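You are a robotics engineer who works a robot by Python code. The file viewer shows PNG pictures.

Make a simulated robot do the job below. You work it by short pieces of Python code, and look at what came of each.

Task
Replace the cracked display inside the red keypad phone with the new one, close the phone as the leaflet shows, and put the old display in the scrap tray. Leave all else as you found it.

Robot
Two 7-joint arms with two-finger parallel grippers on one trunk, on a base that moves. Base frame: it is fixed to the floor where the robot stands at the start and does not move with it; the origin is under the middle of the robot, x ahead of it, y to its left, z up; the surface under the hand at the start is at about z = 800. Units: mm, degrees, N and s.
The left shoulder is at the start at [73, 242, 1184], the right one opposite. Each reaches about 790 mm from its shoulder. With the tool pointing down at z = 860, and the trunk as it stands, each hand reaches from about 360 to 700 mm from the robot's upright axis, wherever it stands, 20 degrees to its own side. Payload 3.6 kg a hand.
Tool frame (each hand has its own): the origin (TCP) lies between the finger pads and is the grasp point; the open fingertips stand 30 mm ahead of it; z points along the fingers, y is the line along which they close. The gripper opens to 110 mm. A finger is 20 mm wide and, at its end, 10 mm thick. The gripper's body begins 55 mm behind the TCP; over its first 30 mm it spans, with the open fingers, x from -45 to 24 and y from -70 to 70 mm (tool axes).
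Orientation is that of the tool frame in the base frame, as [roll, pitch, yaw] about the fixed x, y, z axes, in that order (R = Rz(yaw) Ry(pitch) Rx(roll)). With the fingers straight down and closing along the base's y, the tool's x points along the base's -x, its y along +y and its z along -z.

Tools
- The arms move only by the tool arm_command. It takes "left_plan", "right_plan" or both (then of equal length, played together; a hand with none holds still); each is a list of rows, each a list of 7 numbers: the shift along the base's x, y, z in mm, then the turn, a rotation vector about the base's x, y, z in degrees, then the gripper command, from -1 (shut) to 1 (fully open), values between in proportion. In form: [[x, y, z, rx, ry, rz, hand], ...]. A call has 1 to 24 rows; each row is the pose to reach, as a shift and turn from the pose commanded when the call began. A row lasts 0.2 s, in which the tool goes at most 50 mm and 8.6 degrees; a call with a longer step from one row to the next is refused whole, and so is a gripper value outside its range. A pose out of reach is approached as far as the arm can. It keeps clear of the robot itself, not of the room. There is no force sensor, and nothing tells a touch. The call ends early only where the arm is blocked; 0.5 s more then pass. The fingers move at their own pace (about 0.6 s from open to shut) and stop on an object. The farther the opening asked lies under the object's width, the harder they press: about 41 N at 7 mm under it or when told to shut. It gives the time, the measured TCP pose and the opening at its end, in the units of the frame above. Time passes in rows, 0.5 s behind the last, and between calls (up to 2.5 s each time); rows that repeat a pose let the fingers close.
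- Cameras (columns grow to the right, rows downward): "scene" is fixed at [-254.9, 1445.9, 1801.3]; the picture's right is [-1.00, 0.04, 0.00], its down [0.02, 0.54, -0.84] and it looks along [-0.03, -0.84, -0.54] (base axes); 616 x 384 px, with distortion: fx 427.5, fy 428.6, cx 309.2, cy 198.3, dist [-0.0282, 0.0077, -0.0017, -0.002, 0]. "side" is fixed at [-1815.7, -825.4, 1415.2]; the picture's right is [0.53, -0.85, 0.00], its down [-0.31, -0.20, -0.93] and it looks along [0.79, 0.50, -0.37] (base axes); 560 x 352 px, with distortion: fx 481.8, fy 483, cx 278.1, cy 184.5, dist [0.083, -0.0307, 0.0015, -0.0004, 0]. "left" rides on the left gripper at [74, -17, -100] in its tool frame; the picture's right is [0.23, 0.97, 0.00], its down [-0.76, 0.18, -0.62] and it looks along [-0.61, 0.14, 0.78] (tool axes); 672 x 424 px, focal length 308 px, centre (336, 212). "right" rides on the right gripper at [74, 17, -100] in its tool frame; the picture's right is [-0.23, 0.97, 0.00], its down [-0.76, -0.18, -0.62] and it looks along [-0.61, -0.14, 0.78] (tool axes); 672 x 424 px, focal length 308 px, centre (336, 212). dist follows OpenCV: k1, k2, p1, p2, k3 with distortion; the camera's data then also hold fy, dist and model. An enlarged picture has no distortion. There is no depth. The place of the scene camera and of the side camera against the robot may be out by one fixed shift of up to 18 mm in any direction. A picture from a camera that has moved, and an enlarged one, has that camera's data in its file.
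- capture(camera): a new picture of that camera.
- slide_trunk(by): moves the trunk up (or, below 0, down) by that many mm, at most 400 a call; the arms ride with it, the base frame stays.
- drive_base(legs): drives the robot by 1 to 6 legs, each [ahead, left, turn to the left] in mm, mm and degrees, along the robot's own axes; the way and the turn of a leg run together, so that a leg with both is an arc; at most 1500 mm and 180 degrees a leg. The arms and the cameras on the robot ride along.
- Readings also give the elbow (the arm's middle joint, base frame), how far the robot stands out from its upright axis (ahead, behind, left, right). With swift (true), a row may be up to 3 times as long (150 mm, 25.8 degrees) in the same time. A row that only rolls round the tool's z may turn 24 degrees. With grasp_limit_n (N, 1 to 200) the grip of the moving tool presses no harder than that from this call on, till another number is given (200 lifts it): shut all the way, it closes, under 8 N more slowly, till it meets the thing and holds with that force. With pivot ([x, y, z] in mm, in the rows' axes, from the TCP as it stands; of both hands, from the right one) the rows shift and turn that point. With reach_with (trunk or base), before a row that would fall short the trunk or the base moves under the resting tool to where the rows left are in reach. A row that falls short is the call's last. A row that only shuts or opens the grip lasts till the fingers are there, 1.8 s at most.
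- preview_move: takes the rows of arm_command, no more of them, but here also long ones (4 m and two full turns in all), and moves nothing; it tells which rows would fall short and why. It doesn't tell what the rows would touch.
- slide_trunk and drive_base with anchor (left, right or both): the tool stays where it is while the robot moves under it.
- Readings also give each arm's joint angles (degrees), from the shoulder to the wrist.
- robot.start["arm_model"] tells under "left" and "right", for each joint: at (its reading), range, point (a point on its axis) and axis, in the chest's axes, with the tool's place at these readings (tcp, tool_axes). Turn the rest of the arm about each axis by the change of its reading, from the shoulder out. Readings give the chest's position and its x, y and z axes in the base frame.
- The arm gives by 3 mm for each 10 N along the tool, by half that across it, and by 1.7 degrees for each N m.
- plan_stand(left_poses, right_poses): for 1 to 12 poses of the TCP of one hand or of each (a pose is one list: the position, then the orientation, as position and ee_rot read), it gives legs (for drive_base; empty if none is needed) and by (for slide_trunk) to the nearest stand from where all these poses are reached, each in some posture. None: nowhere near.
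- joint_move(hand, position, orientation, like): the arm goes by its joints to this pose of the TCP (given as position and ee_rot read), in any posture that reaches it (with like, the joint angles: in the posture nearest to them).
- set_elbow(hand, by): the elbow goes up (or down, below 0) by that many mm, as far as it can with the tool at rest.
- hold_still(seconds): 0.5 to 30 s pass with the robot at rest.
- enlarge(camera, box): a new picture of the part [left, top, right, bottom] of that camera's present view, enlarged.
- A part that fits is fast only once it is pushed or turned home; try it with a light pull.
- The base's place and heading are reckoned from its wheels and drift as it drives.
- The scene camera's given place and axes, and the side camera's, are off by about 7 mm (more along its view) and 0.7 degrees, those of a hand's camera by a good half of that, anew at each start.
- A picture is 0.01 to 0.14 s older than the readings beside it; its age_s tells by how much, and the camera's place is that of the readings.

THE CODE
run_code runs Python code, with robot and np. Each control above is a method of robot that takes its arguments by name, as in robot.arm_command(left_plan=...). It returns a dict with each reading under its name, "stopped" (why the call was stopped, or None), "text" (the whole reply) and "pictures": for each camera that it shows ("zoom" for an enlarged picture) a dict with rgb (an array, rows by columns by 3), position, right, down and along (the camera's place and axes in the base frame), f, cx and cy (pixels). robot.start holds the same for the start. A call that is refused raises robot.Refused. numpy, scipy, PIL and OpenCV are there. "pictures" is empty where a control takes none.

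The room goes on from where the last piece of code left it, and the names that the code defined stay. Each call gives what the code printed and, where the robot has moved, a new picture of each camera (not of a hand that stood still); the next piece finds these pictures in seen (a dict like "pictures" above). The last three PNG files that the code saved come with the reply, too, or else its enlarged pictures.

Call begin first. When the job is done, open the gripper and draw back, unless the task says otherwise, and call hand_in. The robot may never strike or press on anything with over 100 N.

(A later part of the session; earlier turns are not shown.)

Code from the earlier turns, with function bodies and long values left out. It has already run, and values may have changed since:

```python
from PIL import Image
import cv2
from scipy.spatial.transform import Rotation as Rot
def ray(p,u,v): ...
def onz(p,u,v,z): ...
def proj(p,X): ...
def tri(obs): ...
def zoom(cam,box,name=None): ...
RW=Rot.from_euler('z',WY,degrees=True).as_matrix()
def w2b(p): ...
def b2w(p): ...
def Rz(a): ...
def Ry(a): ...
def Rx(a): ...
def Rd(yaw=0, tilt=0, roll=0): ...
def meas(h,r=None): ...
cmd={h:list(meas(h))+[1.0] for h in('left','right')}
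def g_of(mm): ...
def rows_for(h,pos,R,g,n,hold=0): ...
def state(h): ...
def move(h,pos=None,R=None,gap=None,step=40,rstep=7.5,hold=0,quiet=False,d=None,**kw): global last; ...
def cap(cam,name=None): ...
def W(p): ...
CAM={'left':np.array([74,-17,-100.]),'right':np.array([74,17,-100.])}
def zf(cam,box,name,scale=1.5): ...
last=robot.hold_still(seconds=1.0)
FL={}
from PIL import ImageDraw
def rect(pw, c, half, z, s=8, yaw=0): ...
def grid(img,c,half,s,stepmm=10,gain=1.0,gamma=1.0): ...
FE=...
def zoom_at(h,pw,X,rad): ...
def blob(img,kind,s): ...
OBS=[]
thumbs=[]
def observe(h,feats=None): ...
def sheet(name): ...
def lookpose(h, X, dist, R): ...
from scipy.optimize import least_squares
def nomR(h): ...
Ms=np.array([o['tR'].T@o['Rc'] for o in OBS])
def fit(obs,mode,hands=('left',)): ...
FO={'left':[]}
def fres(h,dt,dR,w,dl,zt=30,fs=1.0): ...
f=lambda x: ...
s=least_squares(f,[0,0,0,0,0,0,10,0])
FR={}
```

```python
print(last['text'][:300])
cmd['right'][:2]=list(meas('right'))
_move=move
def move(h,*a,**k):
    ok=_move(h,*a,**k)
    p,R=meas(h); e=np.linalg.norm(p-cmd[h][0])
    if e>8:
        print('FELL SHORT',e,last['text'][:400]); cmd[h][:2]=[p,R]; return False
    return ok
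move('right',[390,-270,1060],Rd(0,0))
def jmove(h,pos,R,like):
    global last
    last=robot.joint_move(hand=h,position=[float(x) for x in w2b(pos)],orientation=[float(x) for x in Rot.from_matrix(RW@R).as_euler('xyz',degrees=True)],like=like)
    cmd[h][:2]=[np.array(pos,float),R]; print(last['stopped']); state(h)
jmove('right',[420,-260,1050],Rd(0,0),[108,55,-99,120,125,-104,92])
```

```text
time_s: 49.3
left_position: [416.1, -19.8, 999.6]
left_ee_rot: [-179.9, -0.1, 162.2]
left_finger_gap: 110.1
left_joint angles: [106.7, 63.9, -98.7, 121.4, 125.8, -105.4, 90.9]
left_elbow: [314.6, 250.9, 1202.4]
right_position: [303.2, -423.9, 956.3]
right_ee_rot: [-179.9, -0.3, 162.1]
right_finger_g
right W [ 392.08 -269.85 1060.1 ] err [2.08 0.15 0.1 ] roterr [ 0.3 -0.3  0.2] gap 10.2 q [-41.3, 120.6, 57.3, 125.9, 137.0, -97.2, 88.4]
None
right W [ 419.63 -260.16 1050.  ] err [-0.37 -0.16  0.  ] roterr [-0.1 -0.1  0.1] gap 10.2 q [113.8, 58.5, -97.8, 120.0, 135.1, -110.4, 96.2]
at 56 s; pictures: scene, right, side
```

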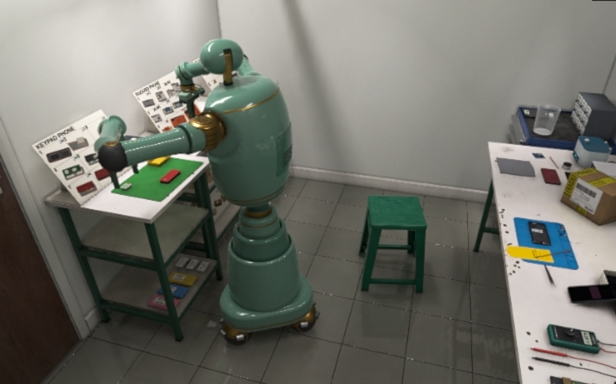

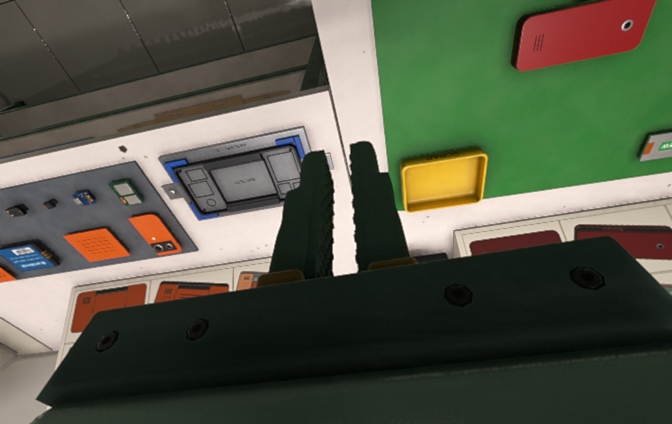

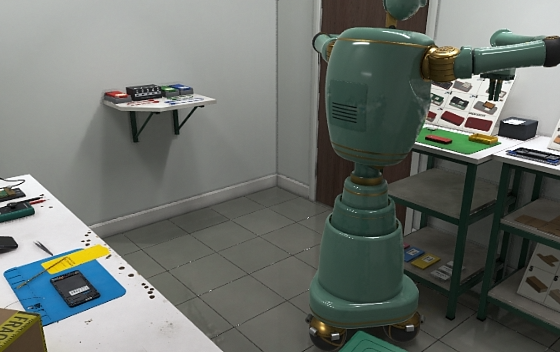

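```python
FO['right']=[]
for gp,pts in {110:[(-1,1,216,386),(-1,-1,284,518),(1,1,1227,172),(1,-1,1222,334)],60:[(-1,1,422,341),(-1,-1,478,481),(1,1,980,224)],10:[(-1,1,640,295),(1,1,746,272)]}.items():
    p,g=FR[gp]
    for sy,sx,u,v in pts:
        FO['right'].append((sy,sx,g,np.array([((u+.5)/2-p['cx'])/p['f'],((v+.5)/2-p['cy'])/p['f']])))
FE={'ring':np.array([450.5,5.,819]),'slot':np.array([448,-72.,819]),'tab':np.array([597,79.,815]),'label':np.array([598,101.6,815])}
thumbs.clear()
move('right',gap=110,quiet=True)
C=(449,-33,819)
views=[((500,0,815),290,Rd(0,5)),((500,0,815),280,Rd(30,10)),(C,200,Rd(50,0)),(C,200,Rd(90,0)),(C,220,Rd(90,25)),(C,200,Rd(0,-22)),(C,210,Rd(0,25)),(C,200,Rd(-40,0)),(C,200,Rd(0,0))]
for X,ds,R in views:
    pos=lookpose('right',X,ds,R)
    if not move('right',pos,R,hold=2): break
    observe('right')
sheet('a.png')
```

```text
right W [441.75  16.73 973.4 ] err [-2.21  0.4  -1.05] roterr [ 0.   0.3 -0.3] gap 110.0 q [104.3, 8.7, -100.7, 97.3, 118.5, -95.1, 117.0]
   [  71.23   16.03 -100.68] [('ring', [450.2, 6.9], 57), ('slot', [447.3, -70.5], 99), ('tab', [597.8, 80.5], 104), ('label', [598.7, 103.0], 266)]
right W [438.63 -19.62 960.7 ] err [ 1.82 -0.66  0.  ] roterr [ 0.32 -0.16 -0.06] gap 110.0 q [98.0, 19.4, -96.1, 109.3, 107.0, -94.5, 89.3]
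   [  74.83   17.95 -101.25] [('ring', [447.0, 5.8], 57), ('slot', [444.2, -71.7], 99), ('tab', [593.9, 78.7], 103), ('label', [594.8, 101.2], 265)]
right W [438.46 -33.66 902.1 ] err [-2.13  0.05  1.22] roterr [0.42 0.04 0.1 ] gap 110.0 q [90.8, 17.6, -97.5, 99.8, 110.8, -97.7, 62.5]
   [  72.74   16.03 -100.4 ] [('ring', [447.6, 5.5], 56), ('slot', [444.8, -72.1], 99)]
right W [443.22 -39.57 900.9 ] err [ 0.21 -0.63  0.02] roterr [-0.1  0.2  0.3] gap 110.0 q [87.3, 18.5, -93.4, 99.4, 110.6, -102.7, 23.0]
   [  72.63   17.54 -101.21] [('ring', [447.4, 3.8], 58), ('slot', [444.5, -73.7], 98)]
right W [439.73 -87.71 901.9 ] err [-0.99  0.22 -1.9 ] roterr [-0.2   0.18  0.28] gap 110.0 q [73.1, 39.9, -78.9, 110.5, 103.1, -81.2, -0.8]
   [  72.64   16.1  -100.93] [('ring', [448.6, 2.2], 58), ('slot', [445.9, -74.7], 97)]
right W [472.95 -26.55 897.5 ] err [-1.21  0.47  0.35] roterr [-0.28 -0.2   0.01] gap 110.0 q [93.4, 6.9, -103.6, 67.8, 142.3, -104.2, 90.7]
   [  72.15   16.72 -101.55] [('ring', [450.2, 7.8], 55), ('slot', [447.4, -70.2], 100)]
right W [401.74 -26.14 897.1 ] err [ 0.2  -0.27 -0.15] roterr [ 0.  -0.2 -0. ] gap 110.0 q [101.4, 11.4, -115.8, 120.5, 82.4, -92.4, 145.3]
   [  74.7    16.77 -100.02] [('ring', [447.5, 6.5], 59), ('slot', [444.7, -70.6], 97), ('tab', [593.4, 79.9], 103)]
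right W [447.41 -25.6  901.5 ] err [-0.88 -1.    0.62] roterr [ 0.06  0.08 -0.1 ] gap 110.0 q [99.6, 13.6, -108.1, 96.5, 113.9, -85.7, 147.4]
   [  74.01   18.39 -101.07] [('ring', [451.6, 7.8], 60), ('slot', [448.9, -70.1], 100), ('tab', [600.5, 82.2], 110)]
right W [442.36 -27.87 902.1 ] err [-0.69 -0.85  1.22] roterr [-0.   0.3  0.1] gap 110.0 q [95.9, 15.2, -103.6, 98.0, 112.5, -90.8, 109.8]
   [ 73.85  18.14 -99.91] [('ring', [449.3, 7.8], 59), ('slot', [446.4, -70.1], 100)]
at 74 s; pictures: scene, right, side, a.png
```

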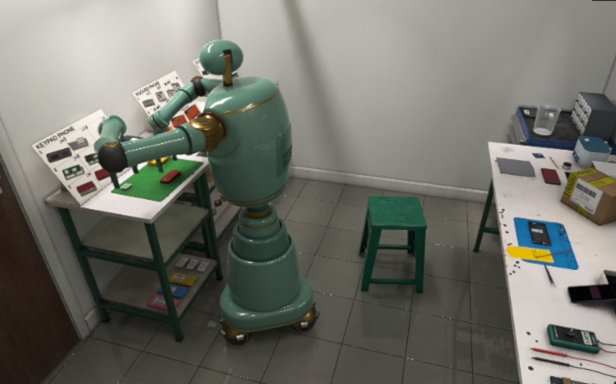

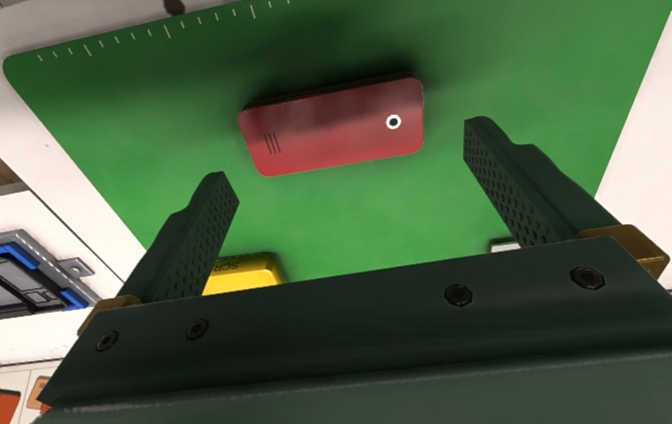

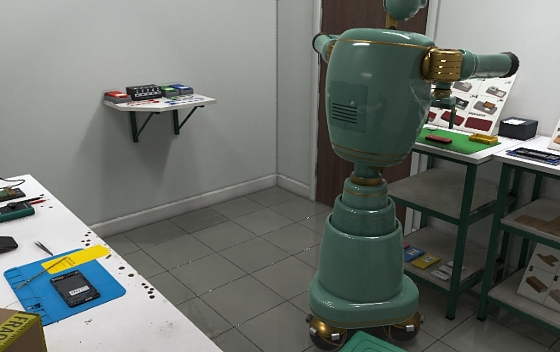

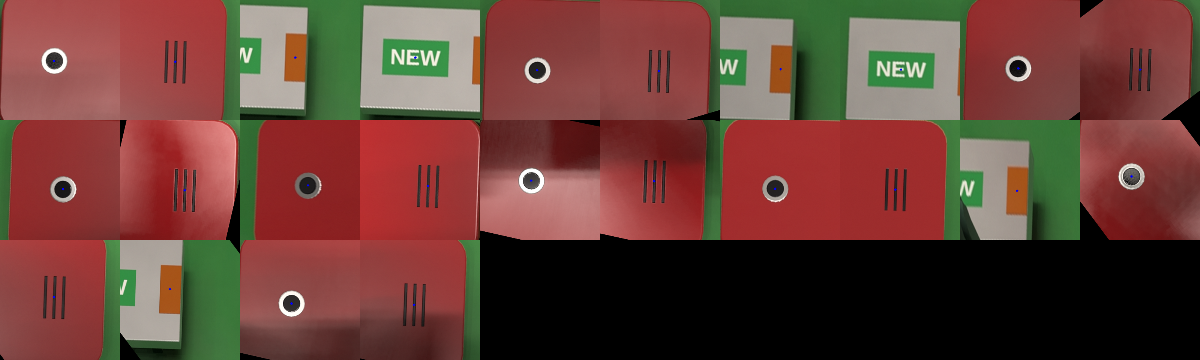

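```python
hands=('left','right'); keys=list(FE)
def avgpose(h,pos,Rc,tp,tR):
    p2,R2=tp+tR@CAM[h],tR@nomR(h)
    return (pos+p2)/2, Rot.from_matrix([Rc,R2]).mean().as_matrix()
for o in OBS: o['ap']=avgpose(o['h'],o['pos'],o['Rc'],o['tp'],o['tR'])
def res(x):
    r=[]
    for o in OBS:
        i=hands.index(o['h']); dt=x[6*i:6*i+3]; dR=Rot.from_rotvec(x[6*i+3:6*i+6],degrees=True).as_matrix()
        p,R=o['ap']; p=p+R@dt; R=R@dR
        j=12+3*keys.index(o['k']); d=R.T@(x[j:j+3]-p); r+=list((d[:2]-o['xy']*d[2])/0.6)
    for i,h in enumerate(hands):
        r+=list(np.array(fres(h,x[6*i:6*i+3],Rot.from_rotvec(x[6*i+3:6*i+6],degrees=True).as_matrix(),x[24],x[25],x[26]))/0.12)
        r+=list(x[6*i:6*i+3]/5)+list(x[6*i+3:6*i+6]/0.5)
    r.append((x[26]-30)/1.0)
    return np.array(r)
s=least_squares(res,np.concatenate([np.zeros(12)]+[FE[k] for k in keys]+[[9.7,1,30]]))
print(s.x[:6],s.x[6:12],s.x[12:24].reshape(4,3),s.x[24:]); n=2*len(OBS)
print('rms',s.fun[:n].std()*.6, s.fun[n:]*.12)
print('sd',np.sqrt(np.diag(np.linalg.inv(s.jac.T@s.jac))))
print((s.fun[:n]*.6).reshape(-1,2).T)
CAL={h:(s.x[6*i:6*i+3].copy(),Rot.from_rotvec(s.x[6*i+3:6*i+6],degrees=True).as_matrix()) for i,h in enumerate(hands)}
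for i,k in enumerate(keys): FE[k]=s.x[12+3*i:15+3*i].copy()
```

```text
[-3.95 -0.64  6.43 -0.36 -0.03 -0.64] [-2.64  0.66  3.28 -0.1   0.06  0.04] [[450.5    4.36 818.41]
 [447.83 -72.61 818.24]
 [597.95  77.76 813.82]
 [598.63 100.22 813.8 ]] [ 9.66  0.89 29.77]
rms 0.40252158752680023 [-0.04 -0.08 -0.15  0.11  0.02 -0.06 -0.04  0.11  0.2   0.08 -0.19  0.02
  0.02 -0.07  0.03  0.1  -0.08 -0.01  0.13 -0.19 -0.09 -0.02  0.15 -0.09
 -0.01 -0.15 -0.12 -0.06  0.15 -0.04 -0.03 -0.09 -0.01  0.13 -0.03  0.08
 -0.   -0.1   0.06 -0.08 -0.13  0.08  0.1   0.08 -0.06  0.02  0.08 -0.02
  0.01  0.01 -0.03]
sd [0.26 0.43 0.47 0.1  0.09 0.05 0.28 0.46 0.47 0.11 0.1  0.05 0.19 0.18
 0.49 0.2  0.19 0.49 0.86 0.47 0.9  1.04 0.65 1.09 0.04 0.06 0.54]
[[-0.4  -0.37 -0.23  0.15  0.33 -0.01  0.02  0.02 -0.24 -0.45 -0.45  0.13
  -0.12  1.26  1.03 -0.24 -0.41  0.29  0.46  0.26  0.23  0.57  0.42 -0.48
  -0.59 -0.5  -0.51  0.27  0.24  0.37  0.44 -0.61 -0.62 -0.18 -0.27  0.27
   0.3  -0.27 -0.14  0.76  0.78  0.31  0.29  0.35 -0.41  0.18  0.55]
 [-0.93  0.09  0.04  0.59  0.55  0.53  0.41  0.16 -0.1  -0.09 -0.22  0.48
   0.63  0.21  0.42 -0.26 -0.81 -0.35 -0.45 -0.21 -0.32 -0.29 -0.57 -0.08
   0.04  0.01 -0.19 -0.14 -0.11  0.39  0.26  0.3   0.4   0.03 -0.24  0.44
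   0.22  0.15  0.12 -0.2  -0.27 -0.11 -0.29 -0.37 -0.32 -0.11  0.02]]
at 74 s; pictures: none, as the robot has not moved
```

```python
def fix(h,p):
    q=W(p); tp,tR=meas(h)
    pos,R=avgpose(h,q['position'],np.stack([q['right'],q['down'],q['along']],1),tp,tR)
    dt,dR=CAL[h]; pos=pos+R@dt; R=R@dR
    q['position']=pos; q['right'],q['down'],q['along']=R.T; q['h']=h
    # tool pose that goes with this camera pose
    Rt=R@dR.T@nomR(h).T; q['tR']=Rt; q['tp']=pos-R@dR.T@dt-Rt@CAM[h]
    return q
def shot(h,X=None,rad=60,box=None):
    if X is None and box is None: return fix(h,cap(h))
    if box is None:
        pw=fix(h,cap(h)); u,v=proj(pw,X); dist=(np.array(X)-pw['position'])@pw['along']
        r=min(211,max(35,rad*pw['f']/dist)); hw=r*672/424
        l=np.clip(u-hw,0,max(0,672-2*hw)); t=np.clip(v-r,0,max(0,424-2*r))
        box=[l,t,min(672,l+2*hw),min(424,t+2*r)]
    return fix(h,zoom(h,box))
def show(p,name,scale=2,flip=True,gamma=1.0):
    a=p['rgb'][::-1,::-1] if flip else p['rgb']
    a=((a/255.)**gamma*255).astype(np.uint8)
    im=Image.fromarray(a); im.resize((int(im.width*scale),int(im.height*scale)),Image.LANCZOS).save(name)
def plane(p,O,e1,e2,r1,r2,s=10,name=None,gamma=1.0,stepmm=(10,5),alpha=60):
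    # picture on the plane O+u*e1+v*e2 ; u to the right, v up
    us=np.arange(r1[0],r1[1],1/s)+.5/s; vs=np.arange(r2[1],r2[0],-1/s)-.5/s
    X=np.array(O,float)+us[None,:,None]*np.array(e1,float)+vs[:,None,None]*np.array(e2,float)-p['position']
    w=X@p['along']; u=p['cx']+p['f']*(X@p['right'])/w; v=p['cy']+p['f']*(X@p['down'])/w
    img=cv2.remap(p['rgb'],(u-.5).astype(np.float32),(v-.5).astype(np.float32),cv2.INTER_CUBIC)
    im=Image.fromarray(((img/255.)**gamma*255).astype(np.uint8))
    if stepmm:
        d=ImageDraw.Draw(im,'RGBA')
        for a in np.arange(np.ceil(r1[0]/stepmm[0])*stepmm[0],r1[1],stepmm[0]):
            x=(a-r1[0])*s-.5; d.line([(x,0),(x,im.height)],fill=(255,255,0,alpha)); d.text((x+2,2),f'{a:g}',fill=(255,255,0,255))
        for a in np.arange(np.ceil(r2[0]/stepmm[1])*stepmm[1],r2[1],stepmm[1]):
            y=(r2[1]-a)*s-.5; d.line([(0,y),(im.width,y)],fill=(255,255,0,alpha)); d.text((2,y),f'{a:g}',fill=(255,255,0,255))
    if name: im.save(name)
    return im
# phone frame: u along the phone toward the speaker (to the robot's right), v ahead
eu=FE['slot']-FE['ring']; eu[2]=0; print(np.linalg.norm(eu)); eu/=np.linalg.norm(eu); ev=np.cross([0,0,1],eu); ez=np.array([0,0,1.])
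PY=np.degrees(np.arctan2(ev[1],ev[0])); print(eu,ev,PY)
PO=(FE['slot']+FE['ring'])/2; PO[2]=0
p=shot('right',PO+[0,0,815],48)
plane(p,PO+818.3*ez,eu,ev,(-68,68),(-38,38),10,'a.png',stepmm=(5,5))
R=Rd(0,42); 
print(robot.preview_move(right_plan=rows_for('right',[385,-35,872],R,1,6))['text'])
```

```text
77.01680562728848
[-0.03 -1.    0.  ] [ 1.   -0.03  0.  ] -1.9866030849268868
every row is in reach
at 74 s; pictures: scene, side, a.png
```

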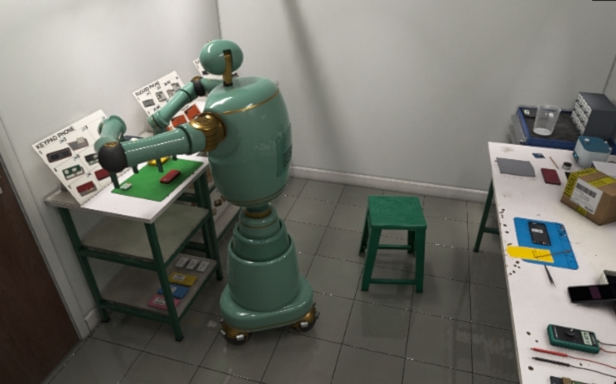

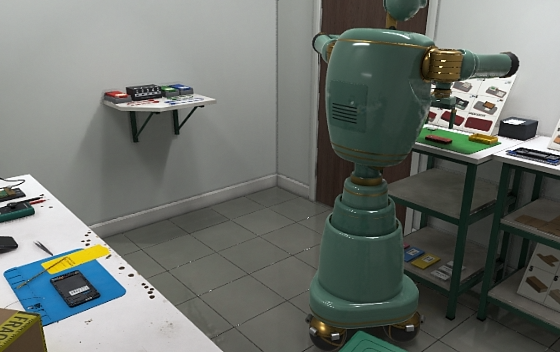

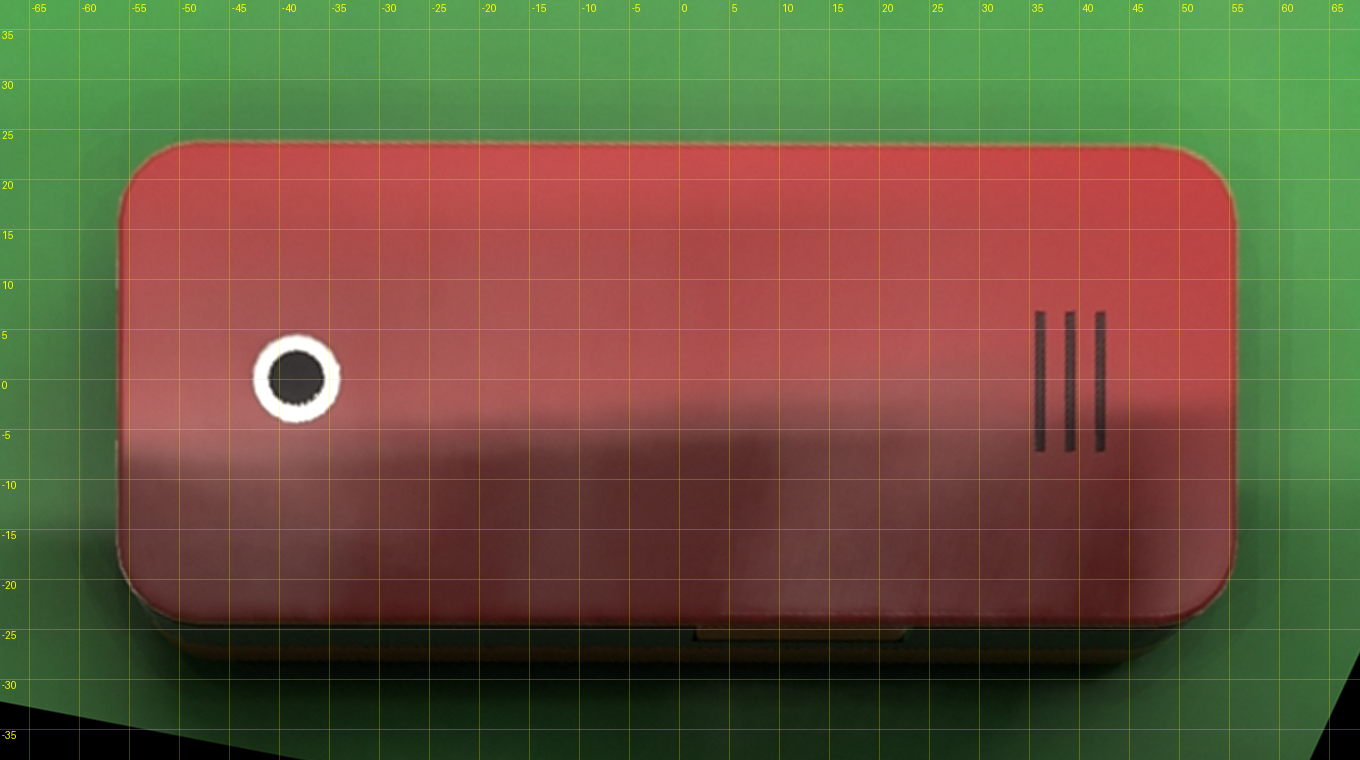

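```python
PO=PO-0.5*eu  # centre: ring at -38, slots at +39
move('right',[395,-33,875],Rd(-2,42),hold=2)
p=shot('right',PO+[-24,0,810],42); print(p['position'])
show(p,'a.png',gamma=0.7)
plane(p,PO-24*ev,eu,ez,(-68,68),(792,828),10,'b.png',gamma=0.6,stepmm=(5,2))
pS=p
```

```text
right W [395.4  -32.19 874.9 ] err [ 0.4   0.81 -0.1 ] roterr [ 0.16  0.19 -0.27] gap 110.0 q [91.6, 8.8, -120.0, 123.7, 69.9, -115.2, 166.8]
[276.66 -14.83 900.13]
at 76 s; pictures: scene, right, side, a.png, b.png
```

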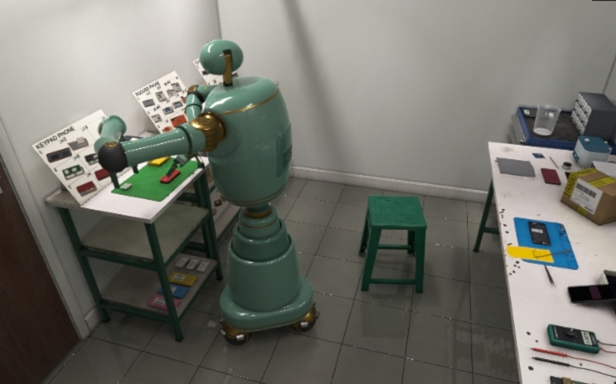

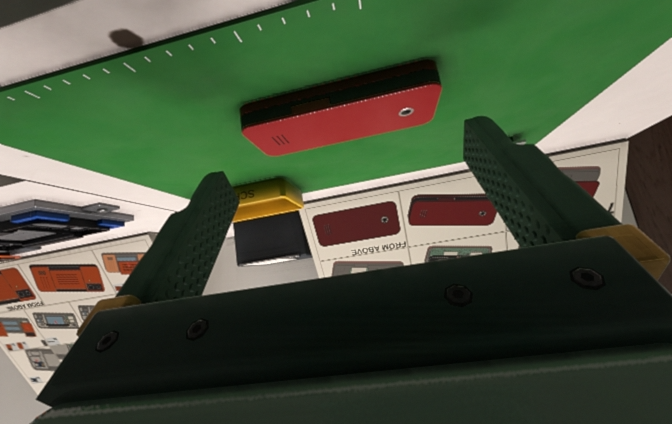

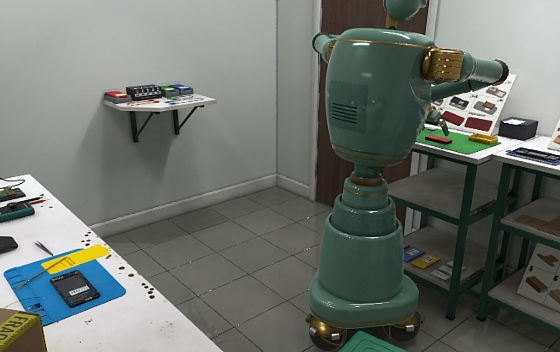

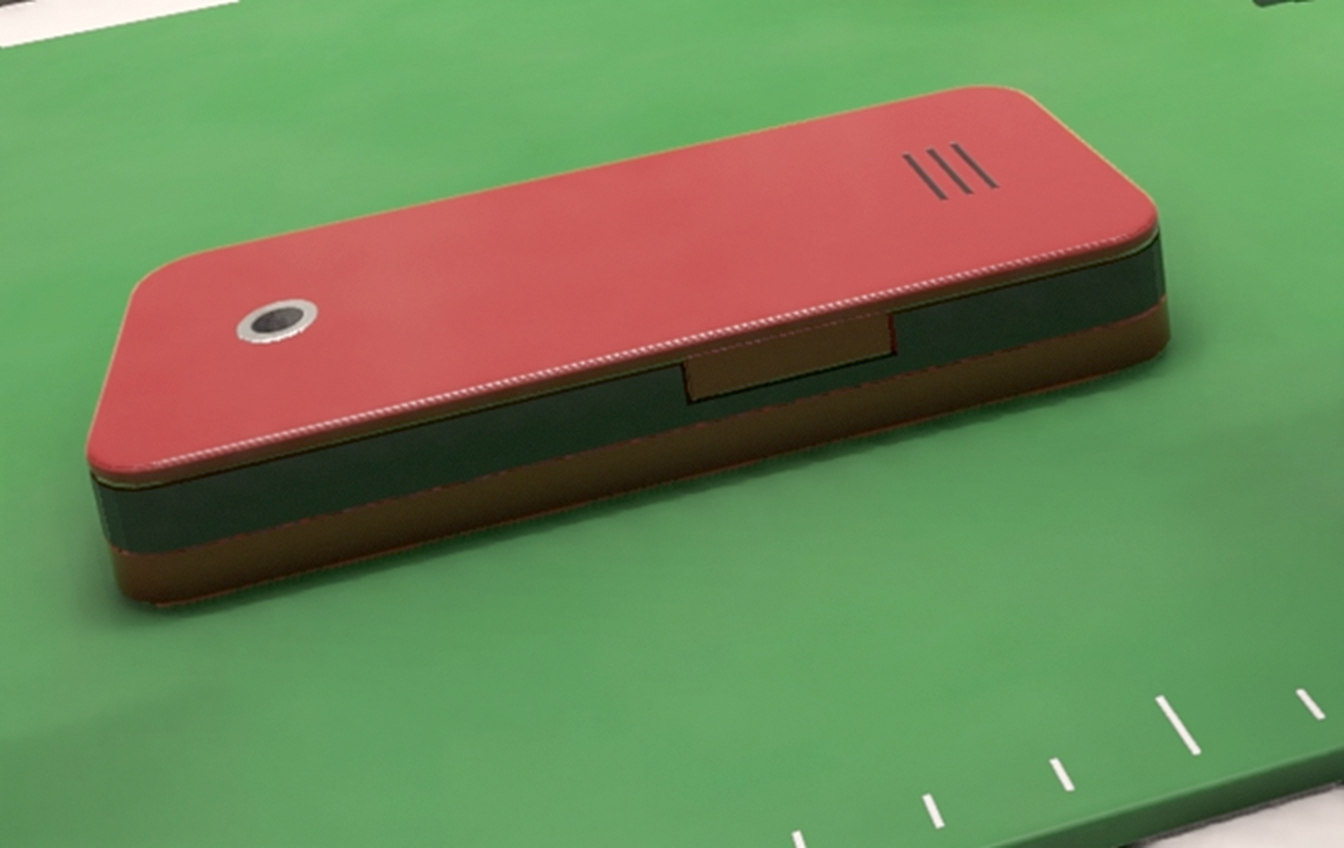

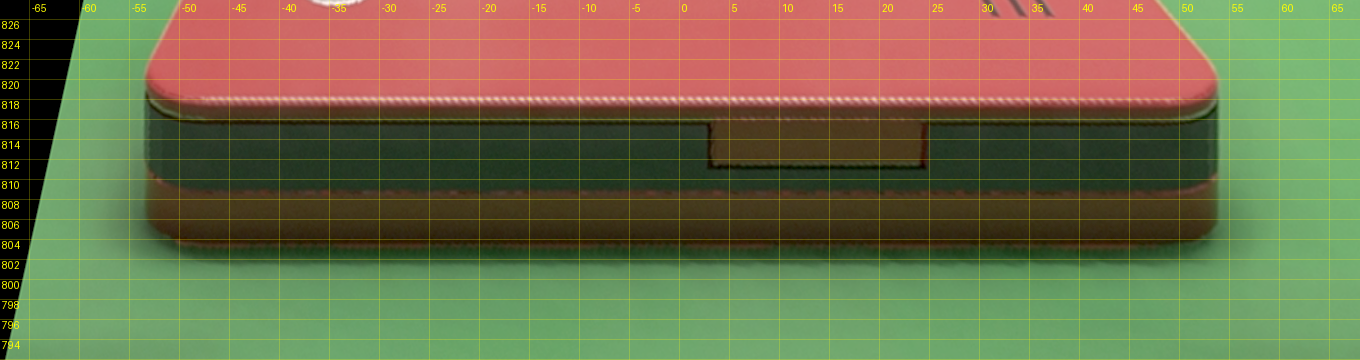

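```python
# mat height from tick spacing
im=np.array(plane(pS,PO+802.5*ez,eu,ev,(-10,50),(-95,-55),10,'b.png',stepmm=(5,5)))
def P(u,v,z): return PO+u*eu+v*ev+z*ez
def uvz(X): d=np.array(X)-PO; return np.array([d@eu,d@ev,d[2]])
RG={'right':Rd(90+PY),'left':Rd(-90+PY)}
move('right',[440,-40,910],Rd(0,5),quiet=True)
move('right',P(13.5,0,880),RG['right'],gap=62,hold=2)
move('left',[440,200,930],Rd(-90+PY,30),quiet=True)
move('left',P(-115,0,862),Rd(-90+PY,42),hold=2)
```

```text
right W [448.38 -47.04 879.9 ] err [-0.33  0.07 -0.1 ] roterr [0.2  0.09 0.09] gap 61.6 q [85.8, 19.3, -95.1, 97.8, 107.1, -99.1, 21.7]
left W [452.89  80.17 863.  ] err [-0.28 -1.13  1.  ] roterr [ 0.3   0.14 -0.05] gap 110.1 q [67.4, 44.3, -82.0, 102.4, 109.5, -56.5, -31.2]
at 85 s; pictures: scene, right, left, side, b.png
```

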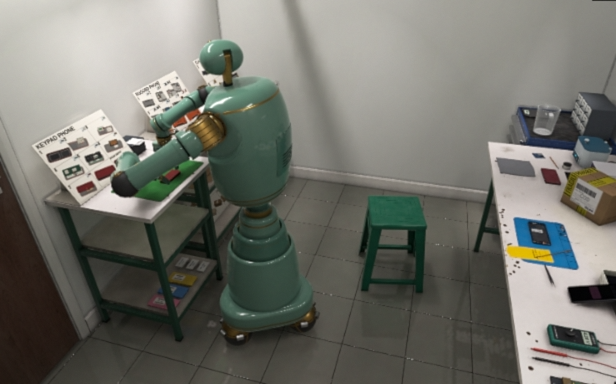

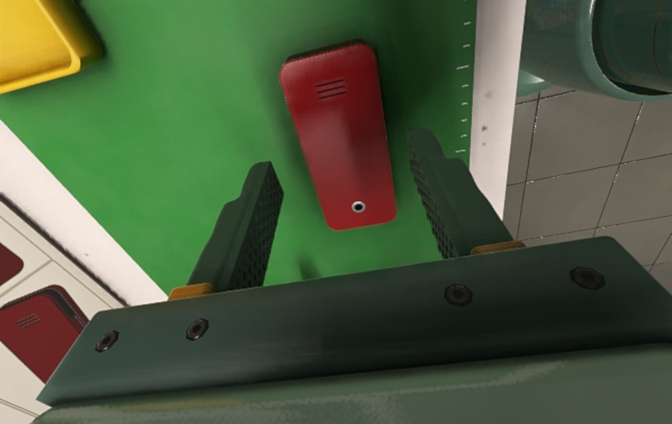

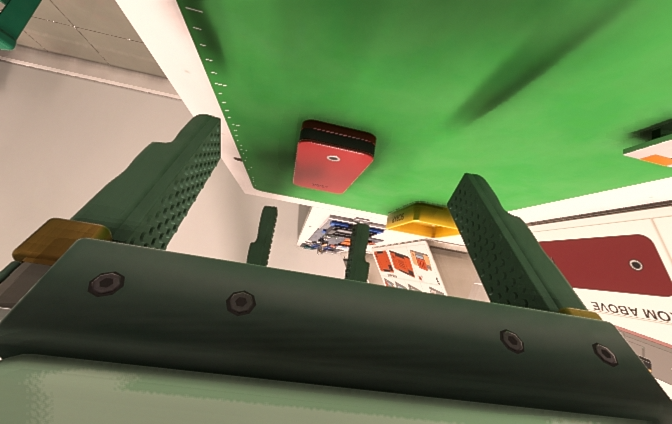

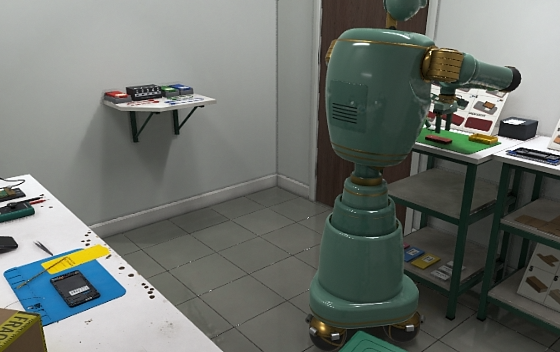

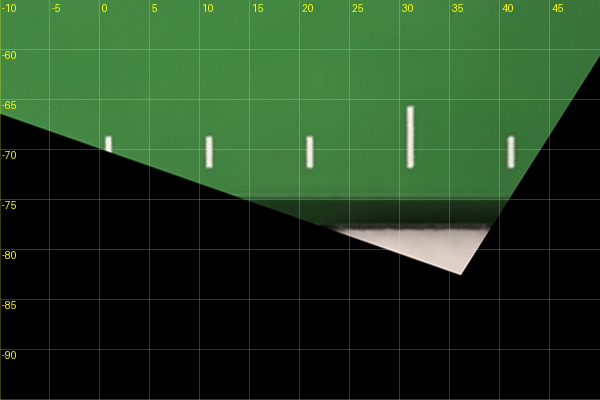

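```python
print(b2w(last['left_elbow']),b2w(last['right_elbow']))
def feat(h,k,X,rad=16):
    p=shot(h,X,rad); s=10; img=rect(p,X,(14,14),X[2],s,yaw=PY); b=blob(img,k,s)
    if b is None: return None,p
    Y=X+(14-(b[0][0]+.5)/s)*ev-(14-(b[0][1]+.5)/s)*eu
    return Y,p
def tool_on_cover(h,z=818.3):
    A,p=feat(h,'ring',P(-38,0,z+0.1)); B,p=feat(h,'slot',P(39,0,z-0.05))
    L=np.linalg.norm((B-A)[:2]); k=77.0/L; c=p['position']
    A2=c+(A-c)*k; B2=c+(B-c)*k
    e=(B2-A2)/np.linalg.norm(B2-A2); O=A2+38*e; n=np.cross(ez,e)
    tip=p['tp']+p['tR'][:,2]*30
    yawerr=np.degrees(np.arctan2(p['tR'][:,0]@n,p['tR'][:,0]@e))
    print('cover centre uvz',uvz(O),'L',round(L,2),'tip rel cover',np.array([(tip-O)@e,(tip-O)@n,tip[2]-O[2]]),'yaw',round(yawerr,2),'axis',p['tR'][:,2]@np.stack([eu,ev,ez],1)*57.3)
    return np.array([(tip-O)@e,(tip-O)@n,tip[2]-O[2]])
tool_on_cover('right')
move('right',P(13.5,0,853),hold=2); tool_on_cover('right')
```

```text
[ 286.97  435.81 1060.8 ] [ 368.65 -318.47 1114.1 ]
cover centre uvz [ -0.16  -1.18 818.8 ] L 77.23 tip rel cover [13.57  0.65 31.94] yaw 0.02 axis [ -0.2   -0.02 -57.3 ]
right W [447.22 -46.69 852.2 ] err [-1.5   0.43 -0.8 ] roterr [0.2  0.09 0.09] gap 61.6 q [82.5, 18.7, -95.8, 95.8, 103.0, -96.9, 20.1]
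cover centre uvz [  0.55  -0.77 817.51] L 76.53 tip rel cover [12.61 -0.27  5.25] yaw 0.02 axis [ -0.17   0.02 -57.3 ]
at 86 s; pictures: scene, right, side, 197_zoom.png, 200_zoom.png, 202_zoom.png
```

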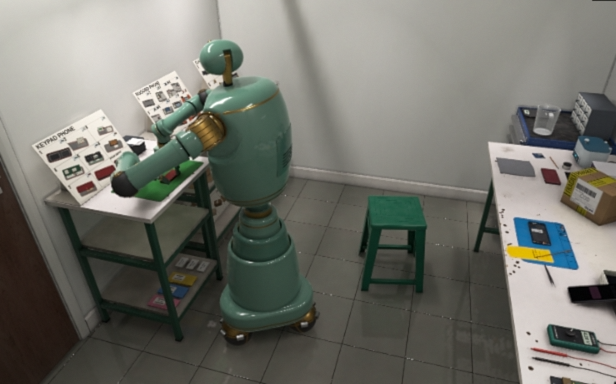

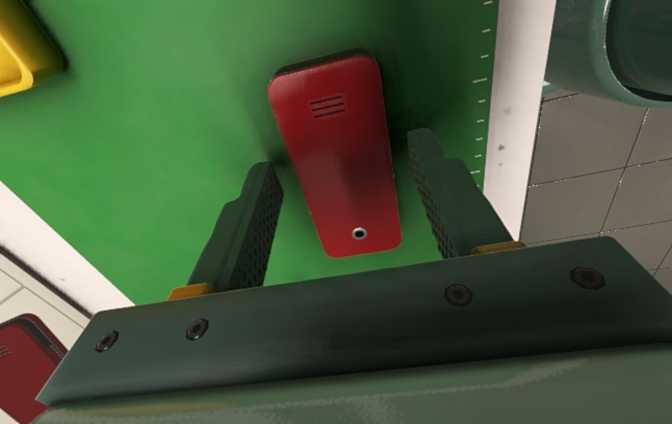

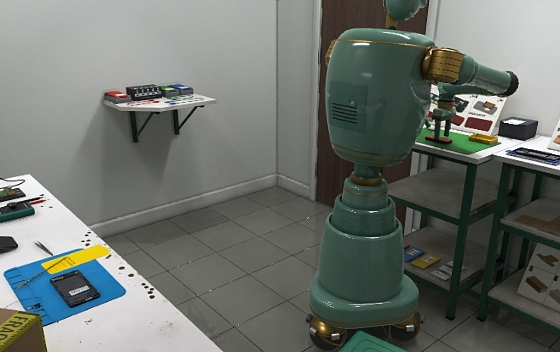

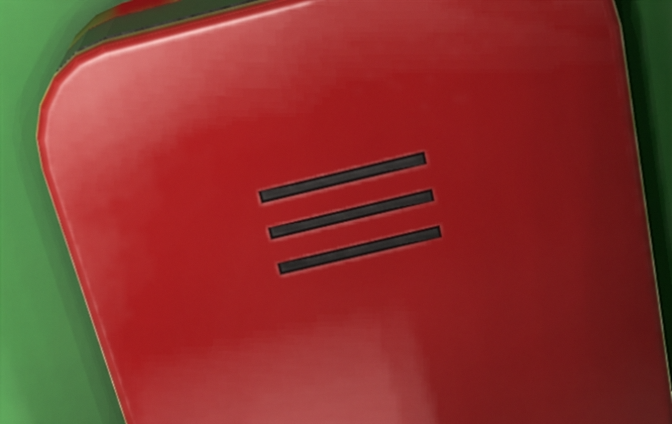

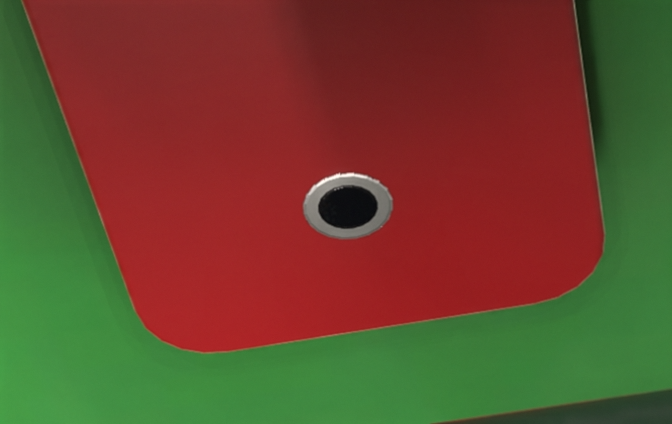

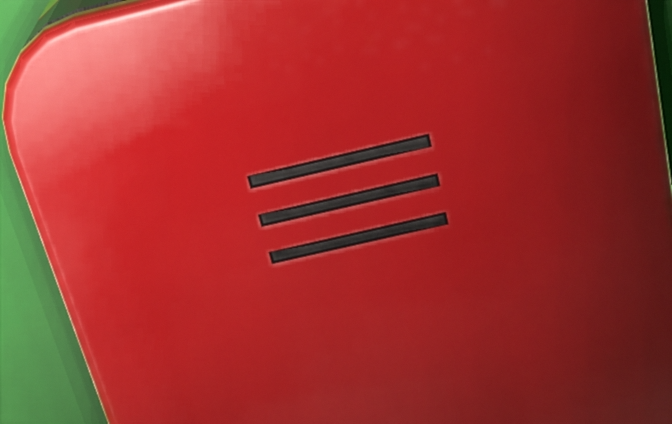

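```python
move('right',d=0.8*eu+0.3*ev-10.3*ez,gap=56,hold=2); t=tool_on_cover('right')
p=shot('left',P(0,0,815),32); show(p,'a.png',gamma=0.7)
```

```text
right W [447.47 -46.5  842.1 ] err [-1.51  1.43 -0.6 ] roterr [0.2  0.09 0.09] gap 55.6 q [81.3, 18.7, -96.0, 95.0, 101.7, -96.1, 19.2]
cover centre uvz [ -1.19   0.35 818.6 ] L 77.17 tip rel cover [14.4  -0.7  -5.76] yaw 0.05 axis [ -0.24  -0.04 -57.3 ]
at 86 s; pictures: scene, right, side, a.png
```

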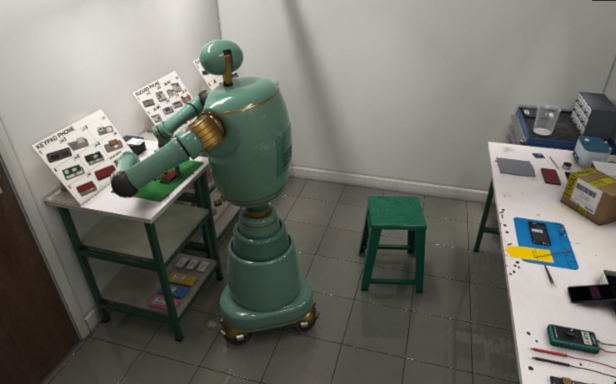

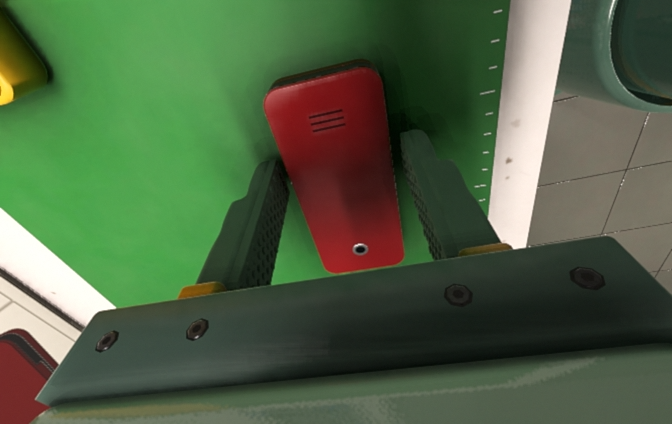

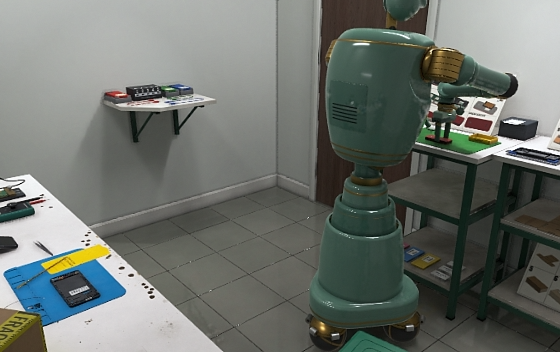

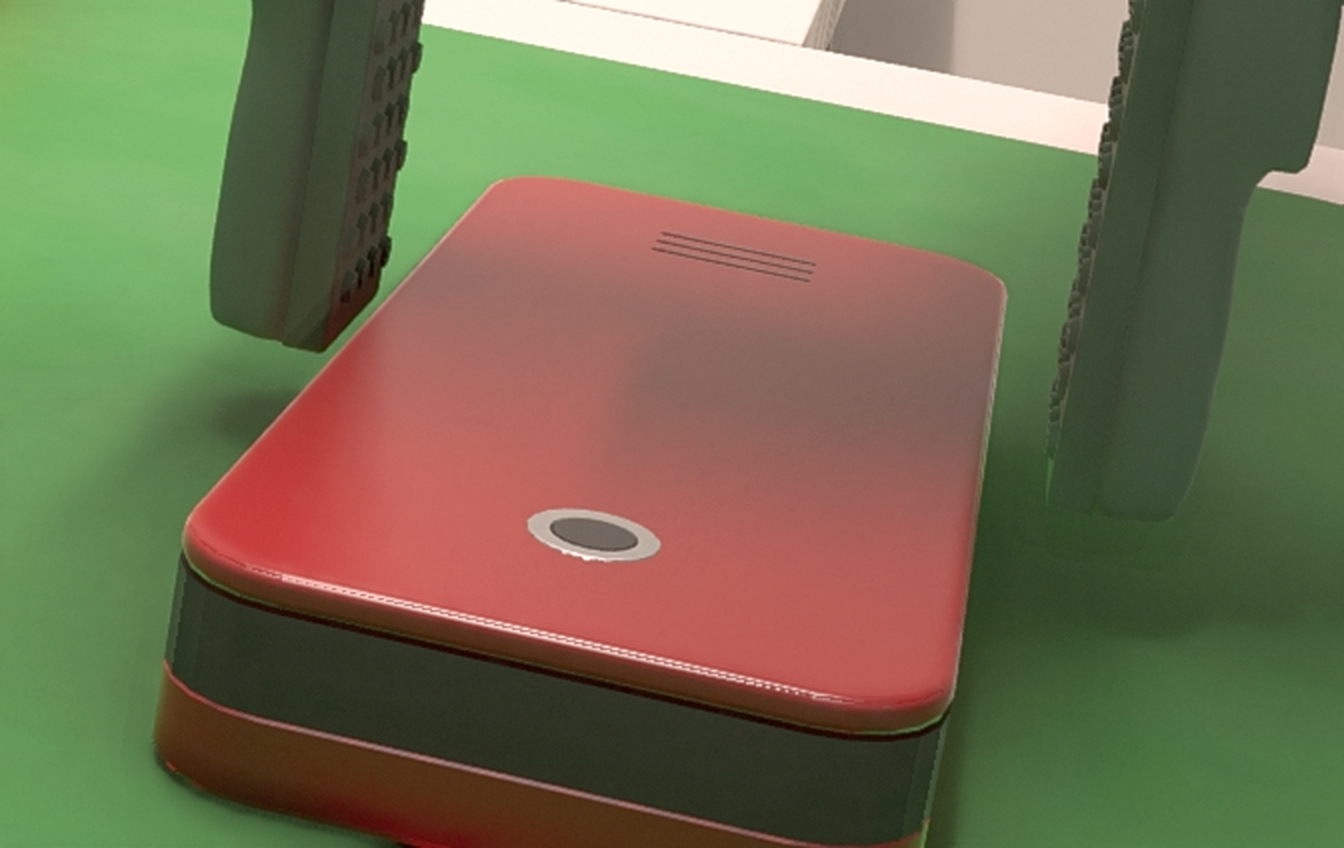

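```python
move('right',d=-0.8*eu+0.7*ev+0.5*ez,hold=2); t=tool_on_cover('right')
move('right',gap=0,hold=7,grasp_limit_n=15); t=tool_on_cover('right')
move('right',d=4*ez,step=1,hold=2); t=tool_on_cover('right',822)
p=shot('left',P(0,0,815),38); show(p,'a.png',gamma=0.7)
```

```text
right W [447.74 -47.99 844.7 ] err [-1.97 -0.84  1.5 ] roterr [0.2  0.09 0.09] gap 55.6 q [81.4, 18.7, -96.0, 94.9, 101.7, -96.1, 19.1]
cover centre uvz [ -0.12   0.57 818.79] L 77.29 tip rel cover [14.08  0.11 -4.5 ] yaw 0.01 axis [ -0.17  -0.05 -57.3 ]
right W [450.24 -48.23 843.6 ] err [ 0.53 -1.08  0.4 ] roterr [0.31 0.19 0.09] gap 47.6 q [81.4, 18.7, -95.9, 94.7, 101.9, -96.1, 18.9]
cover centre uvz [ -0.07   1.37 818.41] L 77.05 tip rel cover [13.84 -0.12 -4.01] yaw -0.02 axis [ -0.28  -0.16 -57.3 ]
right W [448.83 -47.11 846.8 ] err [-0.89  0.04 -0.4 ] roterr [0.3  0.09 0.09] gap 47.6 q [81.8, 18.8, -95.9, 95.2, 102.3, -96.4, 19.4]
cover centre uvz [ -0.33   0.44 821.04] L 76.38 tip rel cover [13.88 -0.09 -4.01] yaw -0.01 axis [ -0.29  -0.05 -57.3 ]
at 91 s; pictures: scene, right, side, a.png
```

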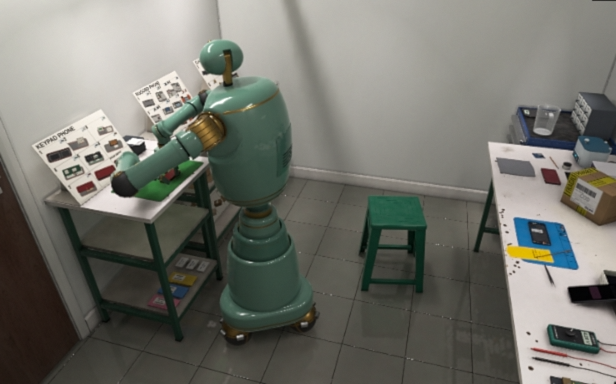

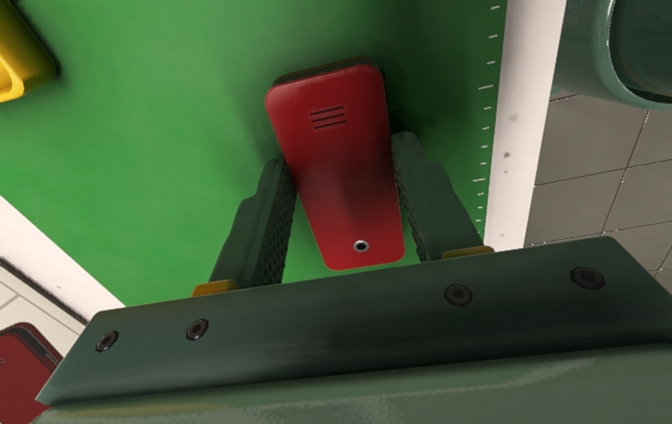

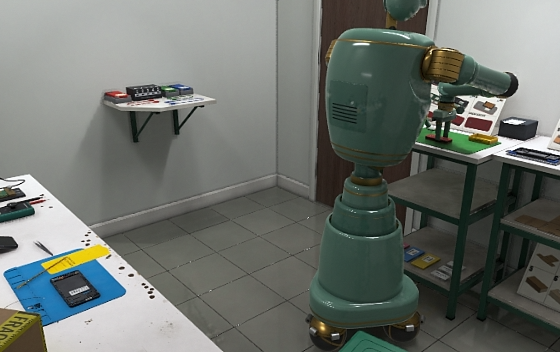

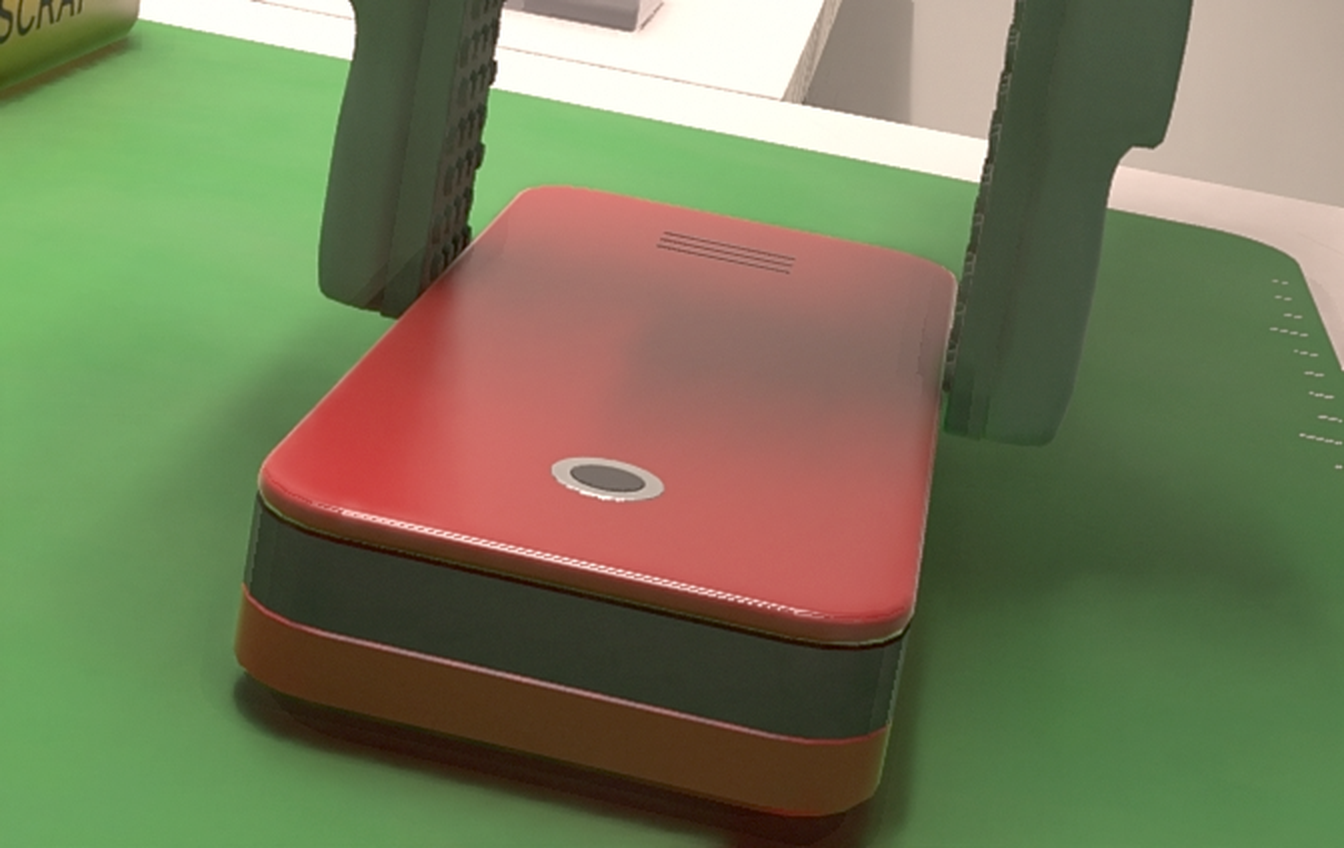

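```python
move('right',d=-3.6*ez,step=1,hold=2); t=tool_on_cover('right')
move('right',gap=0,hold=5,grasp_limit_n=40); t=tool_on_cover('right')
move('right',d=3.6*ez,step=1,hold=2); t=tool_on_cover('right',822)
p=shot('left',P(0,0,815),38); show(p,'a.png',gamma=0.7)
```

```text
right W [448.54 -47.84 843.6 ] err [-1.18 -0.69  0.  ] roterr [0.31 0.19 0.09] gap 47.6 q [81.4, 18.7, -95.9, 94.7, 101.9, -96.1, 18.9]
cover centre uvz [  0.1    0.6  818.04] L 76.82 tip rel cover [13.91 -0.1  -3.94] yaw -0.01 axis [ -0.27  -0.13 -57.3 ]
right W [449.01 -47.68 843.6 ] err [-0.7  -0.53  0.  ] roterr [0.31 0.19 0.09] gap 47.0 q [81.4, 18.7, -95.8, 94.6, 101.9, -96.1, 18.8]
cover centre uvz [ -0.02   1.03 818.03] L 76.81 tip rel cover [13.9  -0.13 -3.97] yaw -0.04 axis [ -0.28  -0.14 -57.3 ]
right W [449.7  -47.88 845.4 ] err [-0.01 -0.73 -1.8 ] roterr [0.21 0.19 0.09] gap 47.0 q [81.8, 18.7, -95.8, 94.8, 102.4, -96.3, 19.0]
cover centre uvz [ -0.57   1.45 819.64] L 75.51 tip rel cover [13.87 -0.13 -4.  ] yaw -0.05 axis [ -0.26  -0.15 -57.3 ]
at 95 s; pictures: scene, side, a.png
```

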